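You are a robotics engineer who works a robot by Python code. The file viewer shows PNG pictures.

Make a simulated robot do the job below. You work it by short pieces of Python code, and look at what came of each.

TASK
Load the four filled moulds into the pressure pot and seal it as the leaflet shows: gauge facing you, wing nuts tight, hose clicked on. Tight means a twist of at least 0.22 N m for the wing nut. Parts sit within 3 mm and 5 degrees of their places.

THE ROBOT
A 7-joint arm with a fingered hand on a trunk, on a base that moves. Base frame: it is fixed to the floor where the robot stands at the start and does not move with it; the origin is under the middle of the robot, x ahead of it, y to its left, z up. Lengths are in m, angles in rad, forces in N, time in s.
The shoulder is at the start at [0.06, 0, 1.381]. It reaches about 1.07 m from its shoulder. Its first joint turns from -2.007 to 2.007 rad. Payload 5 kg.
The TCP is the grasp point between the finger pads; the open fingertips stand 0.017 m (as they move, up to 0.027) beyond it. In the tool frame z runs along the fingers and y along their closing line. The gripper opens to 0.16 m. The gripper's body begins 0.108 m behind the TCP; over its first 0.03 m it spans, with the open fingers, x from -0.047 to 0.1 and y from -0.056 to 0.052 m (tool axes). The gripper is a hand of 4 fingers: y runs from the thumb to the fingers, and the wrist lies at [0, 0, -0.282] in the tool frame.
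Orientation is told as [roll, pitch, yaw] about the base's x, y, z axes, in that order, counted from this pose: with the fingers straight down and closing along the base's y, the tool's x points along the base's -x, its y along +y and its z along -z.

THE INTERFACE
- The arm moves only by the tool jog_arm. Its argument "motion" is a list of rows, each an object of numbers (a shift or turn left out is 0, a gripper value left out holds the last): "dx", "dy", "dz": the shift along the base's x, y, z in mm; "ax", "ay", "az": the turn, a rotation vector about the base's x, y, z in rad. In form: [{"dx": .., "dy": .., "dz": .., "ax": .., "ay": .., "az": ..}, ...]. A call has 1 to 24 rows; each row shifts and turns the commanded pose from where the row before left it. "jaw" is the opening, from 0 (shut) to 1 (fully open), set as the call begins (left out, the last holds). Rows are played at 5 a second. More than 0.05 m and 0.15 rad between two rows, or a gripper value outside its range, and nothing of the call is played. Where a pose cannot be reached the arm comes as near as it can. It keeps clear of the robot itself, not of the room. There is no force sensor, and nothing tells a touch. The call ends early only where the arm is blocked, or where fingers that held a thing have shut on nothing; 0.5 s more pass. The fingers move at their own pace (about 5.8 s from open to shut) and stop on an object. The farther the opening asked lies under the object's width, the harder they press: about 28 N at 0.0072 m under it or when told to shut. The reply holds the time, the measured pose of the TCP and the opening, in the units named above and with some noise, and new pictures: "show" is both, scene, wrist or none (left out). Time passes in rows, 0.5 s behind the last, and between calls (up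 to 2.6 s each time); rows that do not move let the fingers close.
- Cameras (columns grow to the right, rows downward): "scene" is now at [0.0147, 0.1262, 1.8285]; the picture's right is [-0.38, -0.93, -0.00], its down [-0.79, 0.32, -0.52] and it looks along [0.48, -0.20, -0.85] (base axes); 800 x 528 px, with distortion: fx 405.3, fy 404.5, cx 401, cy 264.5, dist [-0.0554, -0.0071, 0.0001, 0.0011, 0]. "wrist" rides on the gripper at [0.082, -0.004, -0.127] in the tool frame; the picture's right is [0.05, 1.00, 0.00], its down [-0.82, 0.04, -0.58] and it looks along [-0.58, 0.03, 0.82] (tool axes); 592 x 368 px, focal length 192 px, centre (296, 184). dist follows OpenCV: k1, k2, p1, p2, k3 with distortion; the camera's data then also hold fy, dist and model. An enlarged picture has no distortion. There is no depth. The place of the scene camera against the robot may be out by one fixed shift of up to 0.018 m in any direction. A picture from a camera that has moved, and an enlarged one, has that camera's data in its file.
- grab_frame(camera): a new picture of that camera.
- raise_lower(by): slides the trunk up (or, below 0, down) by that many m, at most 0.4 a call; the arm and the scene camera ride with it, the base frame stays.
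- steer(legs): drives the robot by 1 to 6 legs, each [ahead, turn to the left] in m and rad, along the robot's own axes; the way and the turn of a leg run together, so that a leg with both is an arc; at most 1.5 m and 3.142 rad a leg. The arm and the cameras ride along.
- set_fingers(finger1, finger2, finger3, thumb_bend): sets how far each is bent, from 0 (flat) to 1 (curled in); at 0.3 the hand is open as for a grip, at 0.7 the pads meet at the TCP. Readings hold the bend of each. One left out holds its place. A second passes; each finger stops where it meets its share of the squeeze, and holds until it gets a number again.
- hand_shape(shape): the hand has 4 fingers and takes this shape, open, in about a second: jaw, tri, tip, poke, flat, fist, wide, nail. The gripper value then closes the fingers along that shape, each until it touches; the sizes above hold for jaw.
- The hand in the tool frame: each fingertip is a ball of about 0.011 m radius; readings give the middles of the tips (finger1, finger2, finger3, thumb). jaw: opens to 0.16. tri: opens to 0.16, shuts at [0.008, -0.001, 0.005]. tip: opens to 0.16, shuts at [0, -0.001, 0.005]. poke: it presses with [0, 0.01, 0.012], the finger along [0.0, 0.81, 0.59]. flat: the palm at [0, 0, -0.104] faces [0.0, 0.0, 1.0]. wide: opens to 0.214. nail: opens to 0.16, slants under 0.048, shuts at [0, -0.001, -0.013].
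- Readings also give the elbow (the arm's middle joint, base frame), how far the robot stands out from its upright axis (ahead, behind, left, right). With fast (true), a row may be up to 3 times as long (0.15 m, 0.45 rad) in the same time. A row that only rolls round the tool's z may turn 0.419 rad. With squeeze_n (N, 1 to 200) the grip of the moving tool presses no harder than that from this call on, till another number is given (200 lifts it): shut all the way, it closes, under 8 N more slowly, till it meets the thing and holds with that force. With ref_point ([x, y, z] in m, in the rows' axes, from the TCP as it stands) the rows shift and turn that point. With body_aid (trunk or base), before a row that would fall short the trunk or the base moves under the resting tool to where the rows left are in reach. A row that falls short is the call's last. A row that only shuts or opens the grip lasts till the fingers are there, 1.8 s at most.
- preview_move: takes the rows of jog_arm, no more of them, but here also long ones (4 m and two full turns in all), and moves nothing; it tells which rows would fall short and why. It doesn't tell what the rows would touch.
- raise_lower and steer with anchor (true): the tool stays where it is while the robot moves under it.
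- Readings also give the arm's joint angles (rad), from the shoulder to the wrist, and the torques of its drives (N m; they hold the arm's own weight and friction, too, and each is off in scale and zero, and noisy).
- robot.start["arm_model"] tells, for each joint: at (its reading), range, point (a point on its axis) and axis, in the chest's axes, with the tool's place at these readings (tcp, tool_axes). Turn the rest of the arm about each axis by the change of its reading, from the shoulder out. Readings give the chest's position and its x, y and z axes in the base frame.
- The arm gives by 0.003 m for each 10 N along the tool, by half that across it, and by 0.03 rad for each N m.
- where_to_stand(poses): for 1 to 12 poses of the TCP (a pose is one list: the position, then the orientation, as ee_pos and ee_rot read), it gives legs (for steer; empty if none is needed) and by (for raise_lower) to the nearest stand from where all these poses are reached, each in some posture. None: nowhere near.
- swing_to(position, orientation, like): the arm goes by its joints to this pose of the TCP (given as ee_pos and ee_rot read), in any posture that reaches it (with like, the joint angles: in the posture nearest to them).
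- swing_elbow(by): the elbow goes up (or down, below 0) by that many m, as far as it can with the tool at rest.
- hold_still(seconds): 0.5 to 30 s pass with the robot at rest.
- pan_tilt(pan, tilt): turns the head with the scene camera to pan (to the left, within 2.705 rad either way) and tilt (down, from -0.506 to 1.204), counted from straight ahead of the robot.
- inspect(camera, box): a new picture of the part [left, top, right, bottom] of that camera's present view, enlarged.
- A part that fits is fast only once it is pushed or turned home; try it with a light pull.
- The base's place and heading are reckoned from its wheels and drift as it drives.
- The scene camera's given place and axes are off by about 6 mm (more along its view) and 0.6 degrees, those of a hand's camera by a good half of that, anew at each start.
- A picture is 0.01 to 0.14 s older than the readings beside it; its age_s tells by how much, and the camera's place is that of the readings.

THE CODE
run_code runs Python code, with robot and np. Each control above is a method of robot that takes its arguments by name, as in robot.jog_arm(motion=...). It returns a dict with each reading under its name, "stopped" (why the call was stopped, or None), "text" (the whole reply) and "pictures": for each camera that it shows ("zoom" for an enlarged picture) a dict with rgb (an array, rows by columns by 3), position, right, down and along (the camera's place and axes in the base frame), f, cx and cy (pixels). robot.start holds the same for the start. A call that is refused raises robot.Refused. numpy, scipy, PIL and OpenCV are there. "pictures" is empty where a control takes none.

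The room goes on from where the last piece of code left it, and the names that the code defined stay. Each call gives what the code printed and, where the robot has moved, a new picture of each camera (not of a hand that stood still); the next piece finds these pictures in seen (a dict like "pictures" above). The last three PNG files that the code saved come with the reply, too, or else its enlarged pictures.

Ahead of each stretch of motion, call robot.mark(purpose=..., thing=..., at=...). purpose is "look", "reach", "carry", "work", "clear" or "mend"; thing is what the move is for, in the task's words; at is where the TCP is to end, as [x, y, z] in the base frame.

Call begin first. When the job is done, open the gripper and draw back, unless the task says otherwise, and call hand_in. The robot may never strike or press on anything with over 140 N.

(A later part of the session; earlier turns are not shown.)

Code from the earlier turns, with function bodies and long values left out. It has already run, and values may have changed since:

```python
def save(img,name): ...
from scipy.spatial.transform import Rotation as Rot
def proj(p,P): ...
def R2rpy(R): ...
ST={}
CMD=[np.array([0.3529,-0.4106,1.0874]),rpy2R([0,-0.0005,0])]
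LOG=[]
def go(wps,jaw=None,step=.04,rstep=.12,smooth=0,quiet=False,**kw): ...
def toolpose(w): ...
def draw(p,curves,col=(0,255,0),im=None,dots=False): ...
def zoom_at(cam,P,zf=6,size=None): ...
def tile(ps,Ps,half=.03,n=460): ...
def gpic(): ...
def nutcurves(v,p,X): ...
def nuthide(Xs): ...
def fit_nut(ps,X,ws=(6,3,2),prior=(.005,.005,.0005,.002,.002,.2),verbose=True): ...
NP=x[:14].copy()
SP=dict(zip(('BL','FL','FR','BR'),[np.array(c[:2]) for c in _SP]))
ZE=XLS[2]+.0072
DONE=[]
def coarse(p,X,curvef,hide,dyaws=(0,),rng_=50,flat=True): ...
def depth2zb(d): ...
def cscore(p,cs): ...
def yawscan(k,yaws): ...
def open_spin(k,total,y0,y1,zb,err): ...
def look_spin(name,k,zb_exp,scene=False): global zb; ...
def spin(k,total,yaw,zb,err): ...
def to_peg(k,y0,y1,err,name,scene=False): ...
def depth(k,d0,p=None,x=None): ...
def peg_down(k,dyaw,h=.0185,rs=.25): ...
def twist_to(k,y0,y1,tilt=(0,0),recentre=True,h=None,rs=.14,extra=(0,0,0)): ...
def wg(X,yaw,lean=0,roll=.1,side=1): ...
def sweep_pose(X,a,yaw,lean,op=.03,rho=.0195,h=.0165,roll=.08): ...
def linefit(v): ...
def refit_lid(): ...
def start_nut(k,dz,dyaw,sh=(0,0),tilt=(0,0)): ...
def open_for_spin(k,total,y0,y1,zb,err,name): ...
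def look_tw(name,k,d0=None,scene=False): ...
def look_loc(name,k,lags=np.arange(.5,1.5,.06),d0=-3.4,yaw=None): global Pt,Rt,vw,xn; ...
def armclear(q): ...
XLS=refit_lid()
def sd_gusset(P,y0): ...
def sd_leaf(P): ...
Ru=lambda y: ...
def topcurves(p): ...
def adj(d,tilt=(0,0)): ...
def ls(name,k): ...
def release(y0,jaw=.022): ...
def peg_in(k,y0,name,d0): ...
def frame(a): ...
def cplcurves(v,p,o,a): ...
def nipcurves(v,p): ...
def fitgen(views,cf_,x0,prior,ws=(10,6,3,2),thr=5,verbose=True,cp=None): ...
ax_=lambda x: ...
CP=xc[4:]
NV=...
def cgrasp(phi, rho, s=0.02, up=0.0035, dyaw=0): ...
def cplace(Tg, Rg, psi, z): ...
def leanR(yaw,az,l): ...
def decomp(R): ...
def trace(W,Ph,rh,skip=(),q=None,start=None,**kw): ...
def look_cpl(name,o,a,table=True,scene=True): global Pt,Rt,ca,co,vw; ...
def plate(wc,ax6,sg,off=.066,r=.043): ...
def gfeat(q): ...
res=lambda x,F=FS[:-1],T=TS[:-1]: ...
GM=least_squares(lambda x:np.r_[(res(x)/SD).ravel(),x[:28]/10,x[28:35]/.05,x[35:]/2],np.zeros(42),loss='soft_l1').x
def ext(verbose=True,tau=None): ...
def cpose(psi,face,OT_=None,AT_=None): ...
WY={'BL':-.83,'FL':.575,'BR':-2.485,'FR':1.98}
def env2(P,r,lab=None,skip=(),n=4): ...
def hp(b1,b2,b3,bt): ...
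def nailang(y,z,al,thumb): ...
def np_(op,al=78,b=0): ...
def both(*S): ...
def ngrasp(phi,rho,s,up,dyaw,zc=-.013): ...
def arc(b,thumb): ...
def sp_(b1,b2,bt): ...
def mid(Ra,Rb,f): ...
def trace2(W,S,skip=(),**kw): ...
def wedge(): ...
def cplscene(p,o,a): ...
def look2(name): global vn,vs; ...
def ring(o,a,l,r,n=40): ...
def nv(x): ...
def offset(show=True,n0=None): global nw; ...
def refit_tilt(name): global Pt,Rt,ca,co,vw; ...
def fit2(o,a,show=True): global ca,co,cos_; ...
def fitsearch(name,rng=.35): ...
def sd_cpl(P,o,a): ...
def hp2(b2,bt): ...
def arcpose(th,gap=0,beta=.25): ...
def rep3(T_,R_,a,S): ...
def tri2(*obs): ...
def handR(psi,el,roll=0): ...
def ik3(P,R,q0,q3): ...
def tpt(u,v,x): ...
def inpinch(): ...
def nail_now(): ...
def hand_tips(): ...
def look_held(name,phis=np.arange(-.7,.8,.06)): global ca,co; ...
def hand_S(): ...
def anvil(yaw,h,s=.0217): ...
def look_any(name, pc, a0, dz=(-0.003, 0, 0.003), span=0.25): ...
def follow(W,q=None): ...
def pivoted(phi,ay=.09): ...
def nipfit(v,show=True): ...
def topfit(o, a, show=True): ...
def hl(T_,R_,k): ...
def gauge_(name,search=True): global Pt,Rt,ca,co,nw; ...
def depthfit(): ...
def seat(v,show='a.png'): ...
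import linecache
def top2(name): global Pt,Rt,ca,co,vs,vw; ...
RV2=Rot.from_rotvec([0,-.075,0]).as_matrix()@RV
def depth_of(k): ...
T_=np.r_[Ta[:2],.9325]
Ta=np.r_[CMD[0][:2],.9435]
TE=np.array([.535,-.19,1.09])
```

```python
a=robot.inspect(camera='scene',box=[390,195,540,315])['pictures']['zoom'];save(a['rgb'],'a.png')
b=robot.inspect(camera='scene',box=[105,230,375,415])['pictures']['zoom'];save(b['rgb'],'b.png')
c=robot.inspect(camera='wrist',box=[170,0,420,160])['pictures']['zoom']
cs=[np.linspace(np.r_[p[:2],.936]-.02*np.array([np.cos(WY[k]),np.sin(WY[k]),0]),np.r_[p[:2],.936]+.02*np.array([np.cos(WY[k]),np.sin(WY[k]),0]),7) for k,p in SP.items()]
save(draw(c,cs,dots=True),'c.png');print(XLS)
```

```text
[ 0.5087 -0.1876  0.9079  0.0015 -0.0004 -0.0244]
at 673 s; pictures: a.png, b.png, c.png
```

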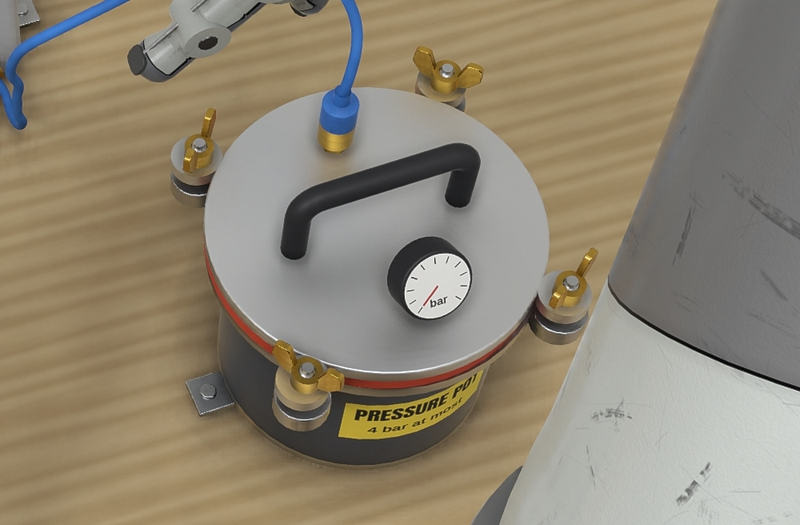

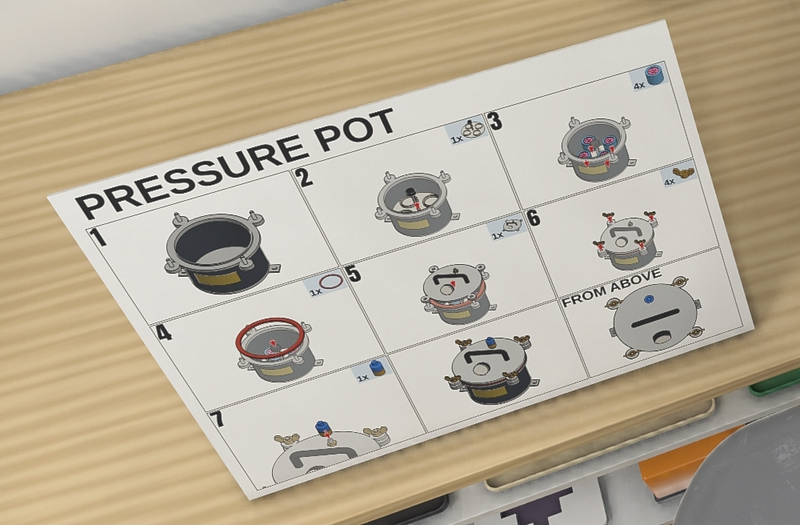

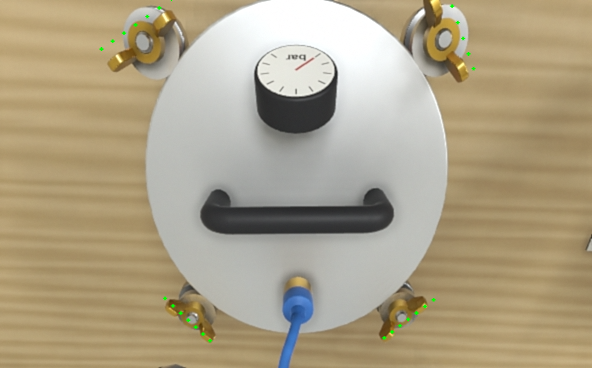

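```python
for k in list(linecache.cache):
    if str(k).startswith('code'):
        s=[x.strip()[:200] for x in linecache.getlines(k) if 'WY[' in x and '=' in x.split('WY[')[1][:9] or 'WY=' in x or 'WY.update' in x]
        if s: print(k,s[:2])
# rectified top views of the nuts at wing-top height, with the stored direction drawn
import cv2
out=[]
for k,p in SP.items():
    v=zoom_at('scene',np.r_[p[:2],.93],6,(133,88));g=np.linspace(.03,-.03,360);X,Y=np.meshgrid(g,g,indexing='ij')
    uv=proj(v,np.c_[p[0]+X.ravel(),p[1]+Y.ravel(),np.full(X.size,.9365)]).reshape(360,360,2).astype(np.float32)
    im=cv2.remap(v['rgb'],uv[...,0],uv[...,1],cv2.INTER_CUBIC)
    for t in np.r_[-.026,-.022,-.014,0,.014,.022,.026]: cv2.circle(im,(int(180-t*np.sin(WY[k])*6000),int(180-t*np.cos(WY[k])*6000)),2,(0,255,0),-1)
    cv2.putText(im,k,(5,20),0,.7,(255,0,0),2);out.append(im)
save(np.hstack(out),'a.png')
```

```text
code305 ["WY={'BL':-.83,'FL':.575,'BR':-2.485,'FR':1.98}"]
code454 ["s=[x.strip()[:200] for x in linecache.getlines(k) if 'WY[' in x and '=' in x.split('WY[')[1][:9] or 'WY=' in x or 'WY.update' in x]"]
at 673 s; pictures: a.png
```

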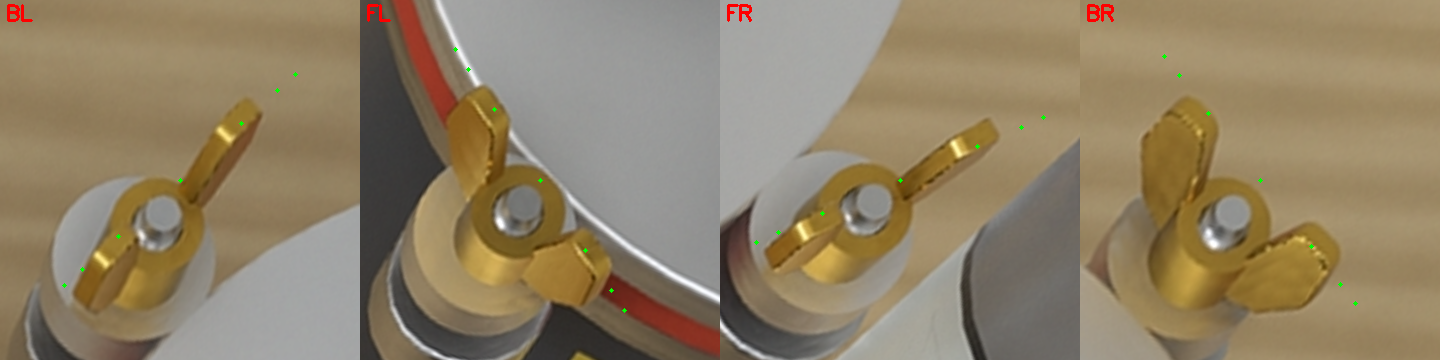

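```python
print(DONE)
ks=list(ST);i0=ks.index('l6')
for k in ks[i0:]:
    v=ST[k]
    if isinstance(v,dict) and 'L' in v: print(k,list(v)[1:],v['L']['clock'],np.round(v['L']['ee_pos'],3),np.round(v['L']['ee_rot'],2),v['L']['gripper_width'])
    else: print(k,end=' ')
import os;print(len(os.listdir('.')),sorted(os.listdir('.'))[:30])
```

```text
['BL', 'FR', 'BR', 'FL']
l6 ['w', 's'] 206.1 [ 0.508 -0.19   0.983] [-0.22  0.01 -1.6 ] 0.0093
l7 ['w', 's'] 208.1 [ 0.506 -0.188  0.979] [-0.23  0.01 -1.6 ] 0.0093
l8 ['w', 's'] 209.5 [ 0.506 -0.189  0.972] [-0.25  0.01 -1.6 ] 0.0093
l9 ['w', 's'] 210.9 [ 0.508 -0.189  0.96 ] [-0.24  0.01 -1.6 ] 0.0095
t0 ['w', 's'] 214.5 [ 0.523 -0.189  1.008] [-0.24  0.01 -1.6 ] 0.1596
l10 ['w', 's'] 214.5 [ 0.523 -0.189  1.008] [-0.24  0.01 -1.6 ] 0.1596
n2a ['L', 'T'] 219.3 [ 0.692 -0.08   0.835] [-0.    0.   -0.12] 0.0292
n2b ['L', 'T'] 221.0 [ 0.691 -0.078  0.798] [-0.    0.   -0.12] 0.0292
n2c ['L', 'T'] 223.0 [ 0.69 -0.08  0.8 ] [-0.    0.   -0.12] 0.0086
n2d ['L', 'T'] 224.1 [ 0.689 -0.078  0.813] [-0.    0.   -0.12] 0.0011
n2e ['L', 'T'] 224.1 [ 0.689 -0.078  0.813] [-0.    0.   -0.12] 0.0011
n2f ['L', 'T'] 226.0 [ 0.691 -0.079  0.812] [ 0.05  0.   -0.1 ] 0.0256
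n2g ['L', 'T'] 227.3 [ 0.688 -0.08   0.799] [ 0.03 -0.   -0.11] 0.0264
n2h ['L', 'T'] 228.9 [ 0.704 -0.078  0.802] [0.1  0.   0.06] 0.0207
n2i ['L', 'T'] 230.7 [ 0.703 -0.084  0.802] [0.1  0.   0.06] 0.0004
n2j ['L', 'T'] 231.8 [ 0.706 -0.082  0.816] [0.1  0.   0.06] 0.0004
n2k ['w', 'xn', 'T', 'v'] 235.9 [ 0.586 -0.103  0.963] [0.11 0.02 1.19] 0.0003
n2l ['w', 'xn', 'T', 'v'] 237.2 [ 0.587 -0.103  0.954] [0.11 0.02 1.19] 0.0003
bl_a ['w', 'xn', 'T', 'v'] 237.2 [ 0.587 -0.103  0.954] [0.11 0.02 1.19] 0.0003
bl_b ['w', 'xn', 'T', 'v'] 238.4 [ 0.587 -0.103  0.947] [0.11 0.02 1.19] 0.0003
bl_c ['w', 'xn', 'T', 'v'] 239.1 [ 0.588 -0.102  0.943] [0.11 0.02 1.19] 0.0003
bl_d ['w', 'xn', 'T', 'v'] 240.0 [ 0.586 -0.104  0.942] [0.11 0.02 1.19] 0.0
bl_e ['w', 'xn', 'T', 'v', 'vs'] 242.4 [ 0.598 -0.117  0.941] [ 0.11  0.02 -0.2 ] 0.0
bl_f ['w', 'xn', 'T', 'v', 'vs'] 244.7 [ 0.586 -0.131  0.942] [ 0.12  0.02 -1.61] 0.0
bl_g ['w', 'xn', 'T', 'v', 'vs'] 247.4 [ 0.569 -0.12   0.941] [0.11 0.02 3.13] 0.0006
bl_h ['w', 'xn', 'T', 'v', 'vs'] 251.4 [ 0.548 -0.112  0.942] [ 0.05  0.   -2.25] 0.0384
bl_i ['w', 'xn', 'T', 'v', 'vs'] 255.6 [ 0.547 -0.114  0.944] [ 0.05  0.   -2.25] 0.0375
bl_j ['w', 'xn', 'T', 'v', 'vs'] 260.5 [ 0.57  -0.081  0.942] [ 0.05  0.   -2.26] 0.036
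bl_k ['w', 'xn', 'T', 'v', 'vs'] 262.8 [ 0.573 -0.112  0.941] [ 0.05  0.   -2.25] 0.0381
bl_l ['w', 'xn', 'T', 'v', 'vs'] 265.8 [ 0.585 -0.115  0.959] [-0.   0.   1.2] 0.0167
bl_m ['w', 'xn', 'T', 'v', 'vs'] 268.1 [ 0.583 -0.116  0.938] [-0.    0.    0.29] 0.0139
bl_n ['w', 'xn', 'T', 'v', 'vs'] 269.2 [ 0.582 -0.117  0.936] [0.   0.   0.04] 0.0161
bl_o ['w', 'xn', 'T', 'v', 'vs'] 270.3 [ 0.584 -0.116  0.938] [-0.   0.  -0.3] 0.0168
bl_p ['w', 'xn', 'T', 'v', 'vs'] 271.4 [ 0.583 -0.118  0.938] [-0.   0.  -0.6] 0.0158
bl_q ['w', 'xn', 'T', 'v', 'vs'] 272.5 [ 0.583 -0.118  0.939] [ 0.    0.   -0.95] 0.0145
bl_r ['w', 'xn', 'T', 'v', 'vs'] 273.6 [ 0.581 -0.116  0.938] [ 0.   -0.   -1.35] 0.0185
bl_s ['w', 'xn', 'T', 'v', 'vs'] 274.9 [ 0.582 -0.118  0.939] [ 0.   0.  -1.6] 0.0157
bl_t ['w', 'xn', 'T', 'v', 'vs'] 276.0 [ 0.582 -0.118  0.939] [-0.   0.  -1.9] 0.0156
bl_u ['w', 'xn', 'T', 'v', 'vs'] 277.3 [ 0.582 -0.117  0.938] [-0.    0.   -2.39] 0.0159
bl_v ['w', 'xn', 'T', 'v', 'vs'] 278.6 [ 0.581 -0.117  0.938] [-0.   0.  -2.9] 0.0172
bl_w ['w', 'xn', 'T', 'v', 'vs'] 284.4 [ 0.585 -0.116  0.958] [0.  0.  0.6] 0.0158
tilt1 ['w'] 284.4 [ 0.585 -0.116  0.958] [0.  0.  0.6] 0.0158
bl_x ['w', 'xn', 'T', 'v', 'vs'] 289.3 [ 0.583 -0.117  0.941] [ 0.   -0.    1.38] 0.0119
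n1h ['L', 'T'] 294.0 [ 0.72  -0.409  0.838] [ 0.1  -0.   -0.57] 0.0244
n1g ['L', 'T'] 295.5 [ 0.72  -0.412  0.802] [ 0.1  -0.   -0.57] 0.0192
n1c ['L', 'T'] 298.2 [ 0.72  -0.411  0.802] [ 0.1  -0.   -0.57] 0.0026
n1l ['L', 'T'] 299.8 [ 0.719 -0.412  0.834] [ 0.1   0.   -0.57] 0.0025
fr_a ['w', 'xn', 'T', 'v'] 303.8 [ 0.43  -0.276  0.956] [ 0.09  0.02 -1.75] 0.003
fr_b ['w', 'xn', 'T', 'v'] 304.7 [ 0.427 -0.275  0.951] [ 0.08  0.02 -1.75] 0.003
fr_c ['w', 'xn', 'T', 'v'] 306.1 [ 0.428 -0.275  0.943] [ 0.09  0.02 -1.75] 0.003
fr_d ['w', 'xn', 'T', 'v', 'vs'] 308.6 [ 0.416 -0.267  0.941] [ 0.09  0.02 -2.76] 0.003
fr_e ['w', 'xn', 'T', 'v', 'vs'] 316.5 [ 0.402 -0.258  0.945] [ 0.05  0.   -2.4 ] 0.0373
fr_f ['w', 'xn', 'T', 'v', 'vs'] 324.7 [ 0.398 -0.222  0.944] [ 0.05 -0.   -2.4 ] 0.0348
fr_g ['w', 'xn', 'T', 'v', 'vs'] 326.4 [ 0.43  -0.262  0.958] [ 0.  0. -2.] 0.016
fr_h ['w', 'xn', 'T', 'v', 'vs'] 328.5 [ 0.429 -0.26   0.94 ] [-0.  0. -3.] 0.0178
fr_i ['w', 'xn', 'T', 'v', 'vs'] 331.4 [ 0.43 -0.26  0.94] [-0.02 -0.04  1.89] 0.0166
fr_j ['w', 'xn', 'T', 'v', 'vs'] 334.1 [ 0.426 -0.267  0.939] [-0.01  0.    0.54] 0.0186
fr_k ['w', 'xn', 'T', 'v', 'vs'] 336.0 [ 0.423 -0.269  0.969] [0.   0.   0.65] 0.0241
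n3h ['L', 'T'] 343.1 [0.433 0.044 0.836] [ 0.04  0.33 -1.45] 0.031
n3s ['L', 'T'] 346.3 [0.43  0.035 0.803] [ 0.05  0.18 -1.45] 0.0309
n3g ['L', 'T'] 347.9 [0.446 0.026 0.803] [ 0.1   0.15 -1.16] 0.0309
n3c ['L', 'T'] 351.2 [0.445 0.028 0.802] [ 0.1   0.15 -1.16] 0.0003
n3l ['L', 'T'] 353.1 [0.444 0.018 0.831] [ 0.1   0.15 -1.16] 0.0003
br_a ['w', 'xn', 'T', 'v'] 358.0 [ 0.594 -0.264  0.956] [ 0.12  0.16 -0.19] 0.0004
br_b ['w', 'xn', 'T', 'v'] 359.0 [ 0.595 -0.268  0.951] [ 0.12  0.16 -0.19] 0.0004
br_c ['w', 'xn', 'T', 'v'] 360.1 [ 0.595 -0.267  0.949] [ 0.12  0.16 -0.19] 0.0001
br_d ['w', 'xn', 'T', 'v'] 361.3 [ 0.594 -0.267  0.948] [ 0.1   0.13 -0.19] 0.0001
br_e ['w', 'xn', 'T', 'v', 'vs'] 364.3 [ 0.587 -0.277  0.941] [ 0.12  0.16 -1.1 ] 0.0008
br_f ['w', 'xn', 'T', 'v', 'vs'] 367.5 [ 0.572 -0.284  0.946] [ 0.05  0.   -1.02] 0.0348
br_g ['w', 'xn', 'T', 'v', 'vs'] 378.0 [ 0.57  -0.267  0.942] [ 0.05  0.01 -1.02] 0.0379
br_h ['w', 'xn', 'T', 'v', 'vs'] 380.6 [ 0.577 -0.265  0.938] [-0.    0.01 -0.41] 0.0147
br_i ['w', 'xn', 'T', 'v', 'vs'] 383.6 [ 0.579 -0.266  0.936] [ 0.  -0.  -1.9] 0.0143
br_j br_k n4h ['L', 'T'] 394.8 [0.659 0.288 0.838] [ 0.1  -0.04  2.66] 0.0235
n4g ['L', 'T'] 396.5 [0.657 0.287 0.803] [ 0.1  -0.04  2.57] 0.0166
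n4c ['L', 'T'] 398.1 [0.658 0.289 0.802] [ 0.1  -0.04  2.57] 0.0
n4l ['L', 'T'] 400.0 [0.668 0.288 0.831] [ 0.1  -0.04  2.56] 0.0
fl_a ['w', 'xn', 'T', 'v'] 406.3 [ 0.423 -0.106  0.956] [ 0.12 -0.02  2.68] 0.0
fl_b ['w', 'xn', 'T', 'v'] 407.3 [ 0.419 -0.105  0.952] [ 0.1  -0.02  2.68] 0.0
fl_c ['w', 'xn', 'T', 'v'] 408.3 [ 0.421 -0.106  0.947] [ 0.11 -0.02  2.68] 0.0
fl_d ['w', 'xn', 'T', 'v', 'vs'] 410.9 [ 0.43  -0.098  0.942] [ 0.1  -0.02  1.88] 0.0
fl_e ['w', 'xn', 'T', 'v', 'vs'] 414.2 [ 0.443 -0.088  0.948] [0.05 0.   2.05] 0.0356
fl_f ['w', 'xn', 'T', 'v', 'vs'] 424.8 [ 0.444 -0.107  0.942] [0.05 0.   2.05] 0.0384
fl_g fl_h fl_i fl_j fr_l fr_m fr_n bl_y bl_z bl_1 bl_2 bl_3 fl_k fl_l fl_m fl_n c_h c_g pre held0 fallen pre2 pre3 pre4 cl1 h1 h2 t3 pre5 pre6 cl2 cl3 cl4 cl5 cl6 cl7 cl8 cl9 cl10 cl11 h3 h4 h5 h6 h7 h8 h9 h10 h11 h12 h13 h14 h15 h16 h17 h18 h19 h20 t5 n1 n2 n3 n4 n5 n6 n7 n8 t6 p1 p2 p3 p4 p5 p6 an0 an1 an2 an3 an4 u1 u2 u3 u4 u5 h0 r0 r1 r2 r3 r4 r5 r6 18 ['.link', '.mark', '.new', '.shown', 'a.png', 'b.png', 'c.png', 'now.json', 'pics', 'printed.txt', 's_base.png', 's_gask.png', 's_hose.png', 's_lid.png', 's_m34.png', 's_pot.png', 'w_base.png', 'w_lid.png']
at 673 s; pictures: none, as the robot has not moved
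```

```python
for k in 'br_i br_j br_k fl_g fl_h fl_i fl_j fr_l fr_m fr_n bl_y bl_z bl_1 bl_2 bl_3 fl_k fl_l fl_m fl_n'.split():
    v=ST[k];print(k,'nut yaw %.3f (mod pi %.3f)'%(v['xn'][5],v['xn'][5]%np.pi),'hand yaw %.3f'%R2rpy(v['T'][1])[2],'z %.1f'%((v['xn'][2]-ZE)*1e3))
NOW={}
for k in SP:
    v=zoom_at('wrist',np.r_[SP[k][:2],.93],6,(98,70));x=np.r_[SP[k],depth2zb(-.0034),0,0,WY[k]]
    x=coarse(v,x,lambda p,x:nutcurves(NP,p,x),lambda x:nuthide([x]),np.arange(-.1,.3,.05),30);x=fit_nut([v],x,ws=(6,4,3,2),prior=(.003,.003,.001,.005,.005,.1),verbose=False);NOW[k]=x;print(k,'now %.3f (mod pi %.3f)'%(x[5],x[5]%np.pi),'noted',WY[k])
fs=sorted(os.listdir('pics'));print(len(fs),fs[:5],fs[-5:])
```

```text
br_i nut yaw -1.136 (mod pi 2.006) hand yaw -1.896 z 0.3
br_j nut yaw -1.956 (mod pi 1.185) hand yaw -2.888 z 0.4
br_k nut yaw 3.798 (mod pi 0.656) hand yaw 2.807 z 1.4
fl_g nut yaw 2.966 (mod pi 2.966) hand yaw 2.540 z 2.0
fl_h nut yaw 2.162 (mod pi 2.162) hand yaw 1.286 z 0.3
fl_i nut yaw 1.493 (mod pi 1.493) hand yaw 0.536 z 0.3
fl_j nut yaw 0.956 (mod pi 0.956) hand yaw -0.033 z -0.1
fr_l nut yaw 2.010 (mod pi 2.010) hand yaw 1.384 z -0.0
fr_m nut yaw 1.998 (mod pi 1.998) hand yaw 1.285 z 0.3
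fr_n nut yaw 1.957 (mod pi 1.957) hand yaw 0.891 z -0.4
bl_y nut yaw 0.675 (mod pi 0.675) hand yaw -0.001 z 1.3
bl_z nut yaw 0.652 (mod pi 0.652) hand yaw -0.098 z -0.1
bl_1 nut yaw -0.148 (mod pi 2.993) hand yaw -1.101 z -0.5
bl_2 nut yaw -0.709 (mod pi 2.432) hand yaw -1.709 z -0.3
bl_3 nut yaw -0.826 (mod pi 2.316) hand yaw -1.833 z 0.3
fl_k nut yaw 1.018 (mod pi 1.018) hand yaw 0.363 z 0.1
fl_l nut yaw 1.019 (mod pi 1.019) hand yaw 0.285 z 0.8
fl_m nut yaw 0.915 (mod pi 0.915) hand yaw -0.093 z 1.0
fl_n nut yaw 0.575 (mod pi 0.575) hand yaw -0.444 z -0.0
BL now -0.778 (mod pi 2.364) noted -0.83
FL now 0.613 (mod pi 0.613) noted 0.575
FR now 2.065 (mod pi 2.065) noted 1.98
BR now -2.367 (mod pi 0.775) noted -2.485
7512 ['000_scene.json', '000_scene.png', '000_wrist.json', '000_wrist.png', '001_scene.json'] ['997_zoom.png', '998_zoom.json', '998_zoom.png', '999_zoom.json', '999_zoom.png']
at 673 s; pictures: 3571_zoom.png, 3573_zoom.png, 3574_zoom.png
```

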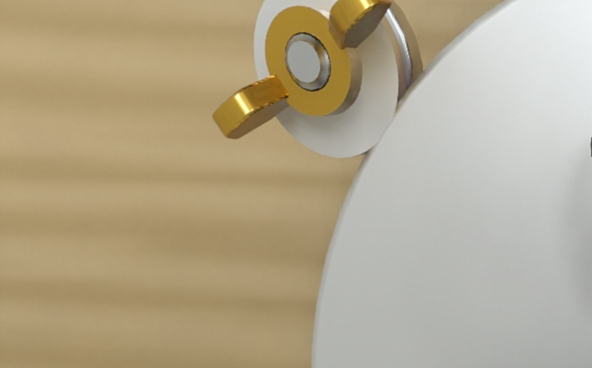

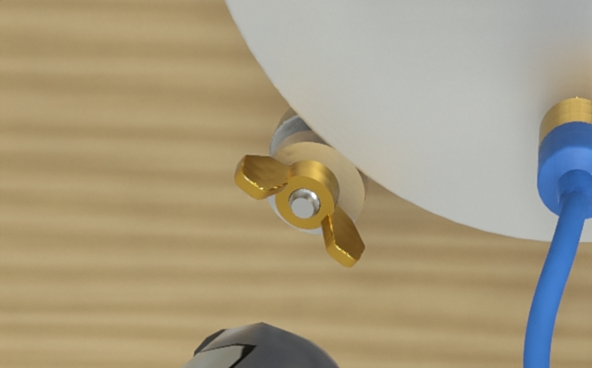

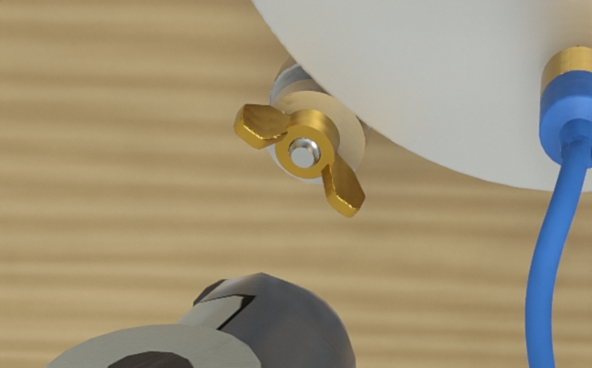

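```python
def tq(T):
    d=[np.linalg.norm(toolpose(lg['w'])[0]-T[0])+.1*np.linalg.norm(toolpose(lg['w'])[1]-T[1]) for lg in LOG];lg=LOG[int(np.argmin(d))];l=lg['L']
    return l['clock'],round(float((np.array(l['joint torques'])-res(GM,gfeat(l['joint angles']),0))[6]),2),round(float(Rot.from_matrix(T[1]@lg['cmd'][1].T).as_rotvec()[2]),3),round(min(d),4)
for k in 'fr_h fr_i fr_j fr_k fr_l fr_m fr_n br_h br_i br_j br_k fl_g fl_h fl_i fl_j fl_k fl_l fl_m fl_n bl_y bl_z bl_1 bl_2 bl_3'.split():
    v=ST[k];print(k,'nut %.3f'%(v['xn'][5]%np.pi),'hand %.3f'%R2rpy(v['T'][1])[2],'clock, torque, yaw lag',tq(v['T']))
print(open('pics/998_zoom.json').read()[:600])
```

```text
fr_h nut 1.080 hand -2.999 clock, torque, yaw lag (328.5, 0.05, 0.001, np.float64(0.0016))
fr_i nut 2.883 hand 1.895 clock, torque, yaw lag (331.4, 0.16, 0.011, np.float64(0.0114))
fr_j nut 1.974 hand 0.534 clock, torque, yaw lag (334.1, 0.14, 0.001, np.float64(0.002))
fr_k nut 1.970 hand 0.652 clock, torque, yaw lag (336.0, 0.07, 0.002, np.float64(0.0027))
fr_l nut 2.010 hand 1.384 clock, torque, yaw lag (438.2, -0.1, 0.001, np.float64(0.0))
fr_m nut 1.998 hand 1.285 clock, torque, yaw lag (439.8, 0.01, 0.002, np.float64(0.0002))
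fr_n nut 1.957 hand 0.891 clock, torque, yaw lag (441.5, 0.84, 0.028, np.float64(0.0))
br_h nut 0.208 hand -0.416 clock, torque, yaw lag (380.6, -0.11, 0.004, np.float64(0.0012))
br_i nut 2.006 hand -1.896 clock, torque, yaw lag (383.6, -0.01, 0.004, np.float64(0.0023))
br_j nut 1.185 hand -2.888 clock, torque, yaw lag (385.8, 0.32, 0.012, np.float64(0.0))
br_k nut 0.656 hand 2.807 clock, torque, yaw lag (387.3, 0.63, 0.024, np.float64(0.0))
fl_g nut 2.966 hand 2.540 clock, torque, yaw lag (427.4, 0.08, -0.003, np.float64(0.0))
fl_h nut 2.162 hand 1.286 clock, torque, yaw lag (429.9, -0.05, 0.003, np.float64(0.0))
fl_i nut 1.493 hand 0.536 clock, torque, yaw lag (431.8, 0.14, 0.004, np.float64(0.0))
fl_j nut 0.956 hand -0.033 clock, torque, yaw lag (433.4, 0.38, 0.014, np.float64(0.0))
fl_k nut 1.018 hand 0.363 clock, torque, yaw lag (463.0, -0.07, 0.003, np.float64(0.0))
fl_l nut 1.019 hand 0.285 clock, torque, yaw lag (464.6, -0.03, 0.005, np.float64(0.0))
fl_m nut 0.915 hand -0.093 clock, torque, yaw lag (466.3, 0.26, 0.007, np.float64(0.0))
fl_n nut 0.575 hand -0.444 clock, torque, yaw lag (467.8, 0.53, 0.016, np.float64(0.0))
bl_y nut 0.675 hand -0.001 clock, torque, yaw lag (448.4, -0.04, -0.001, np.float64(0.0))
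bl_z nut 0.652 hand -0.098 clock, torque, yaw lag (450.0, -0.03, 0.002, np.float64(0.0004))
bl_1 nut 2.993 hand -1.101 clock, torque, yaw lag (454.5, 0.06, -0.001, np.float64(0.0))
bl_2 nut 2.432 hand -1.709 clock, torque, yaw lag (456.0, 0.46, 0.011, np.float64(0.0))
bl_3 nut 2.316 hand -1.833 clock, torque, yaw lag (457.1, 0.5, 0.017, np.float64(0.0))
{"position": [0.4193, -0.182, 1.0368], "right": [0.0905, 0.9959, 0.0008], "down": [0.7912, -0.0724, 0.6073], "along": [0.6049, -0.0543, -0.7944], "f": 575.0, "cx": 677.5, "cy": 287.2, "age_s": 0.028}
at 673 s; pictures: none, as the robot has not moved
```

Request:
hand_in()

```text
Handed in.
```

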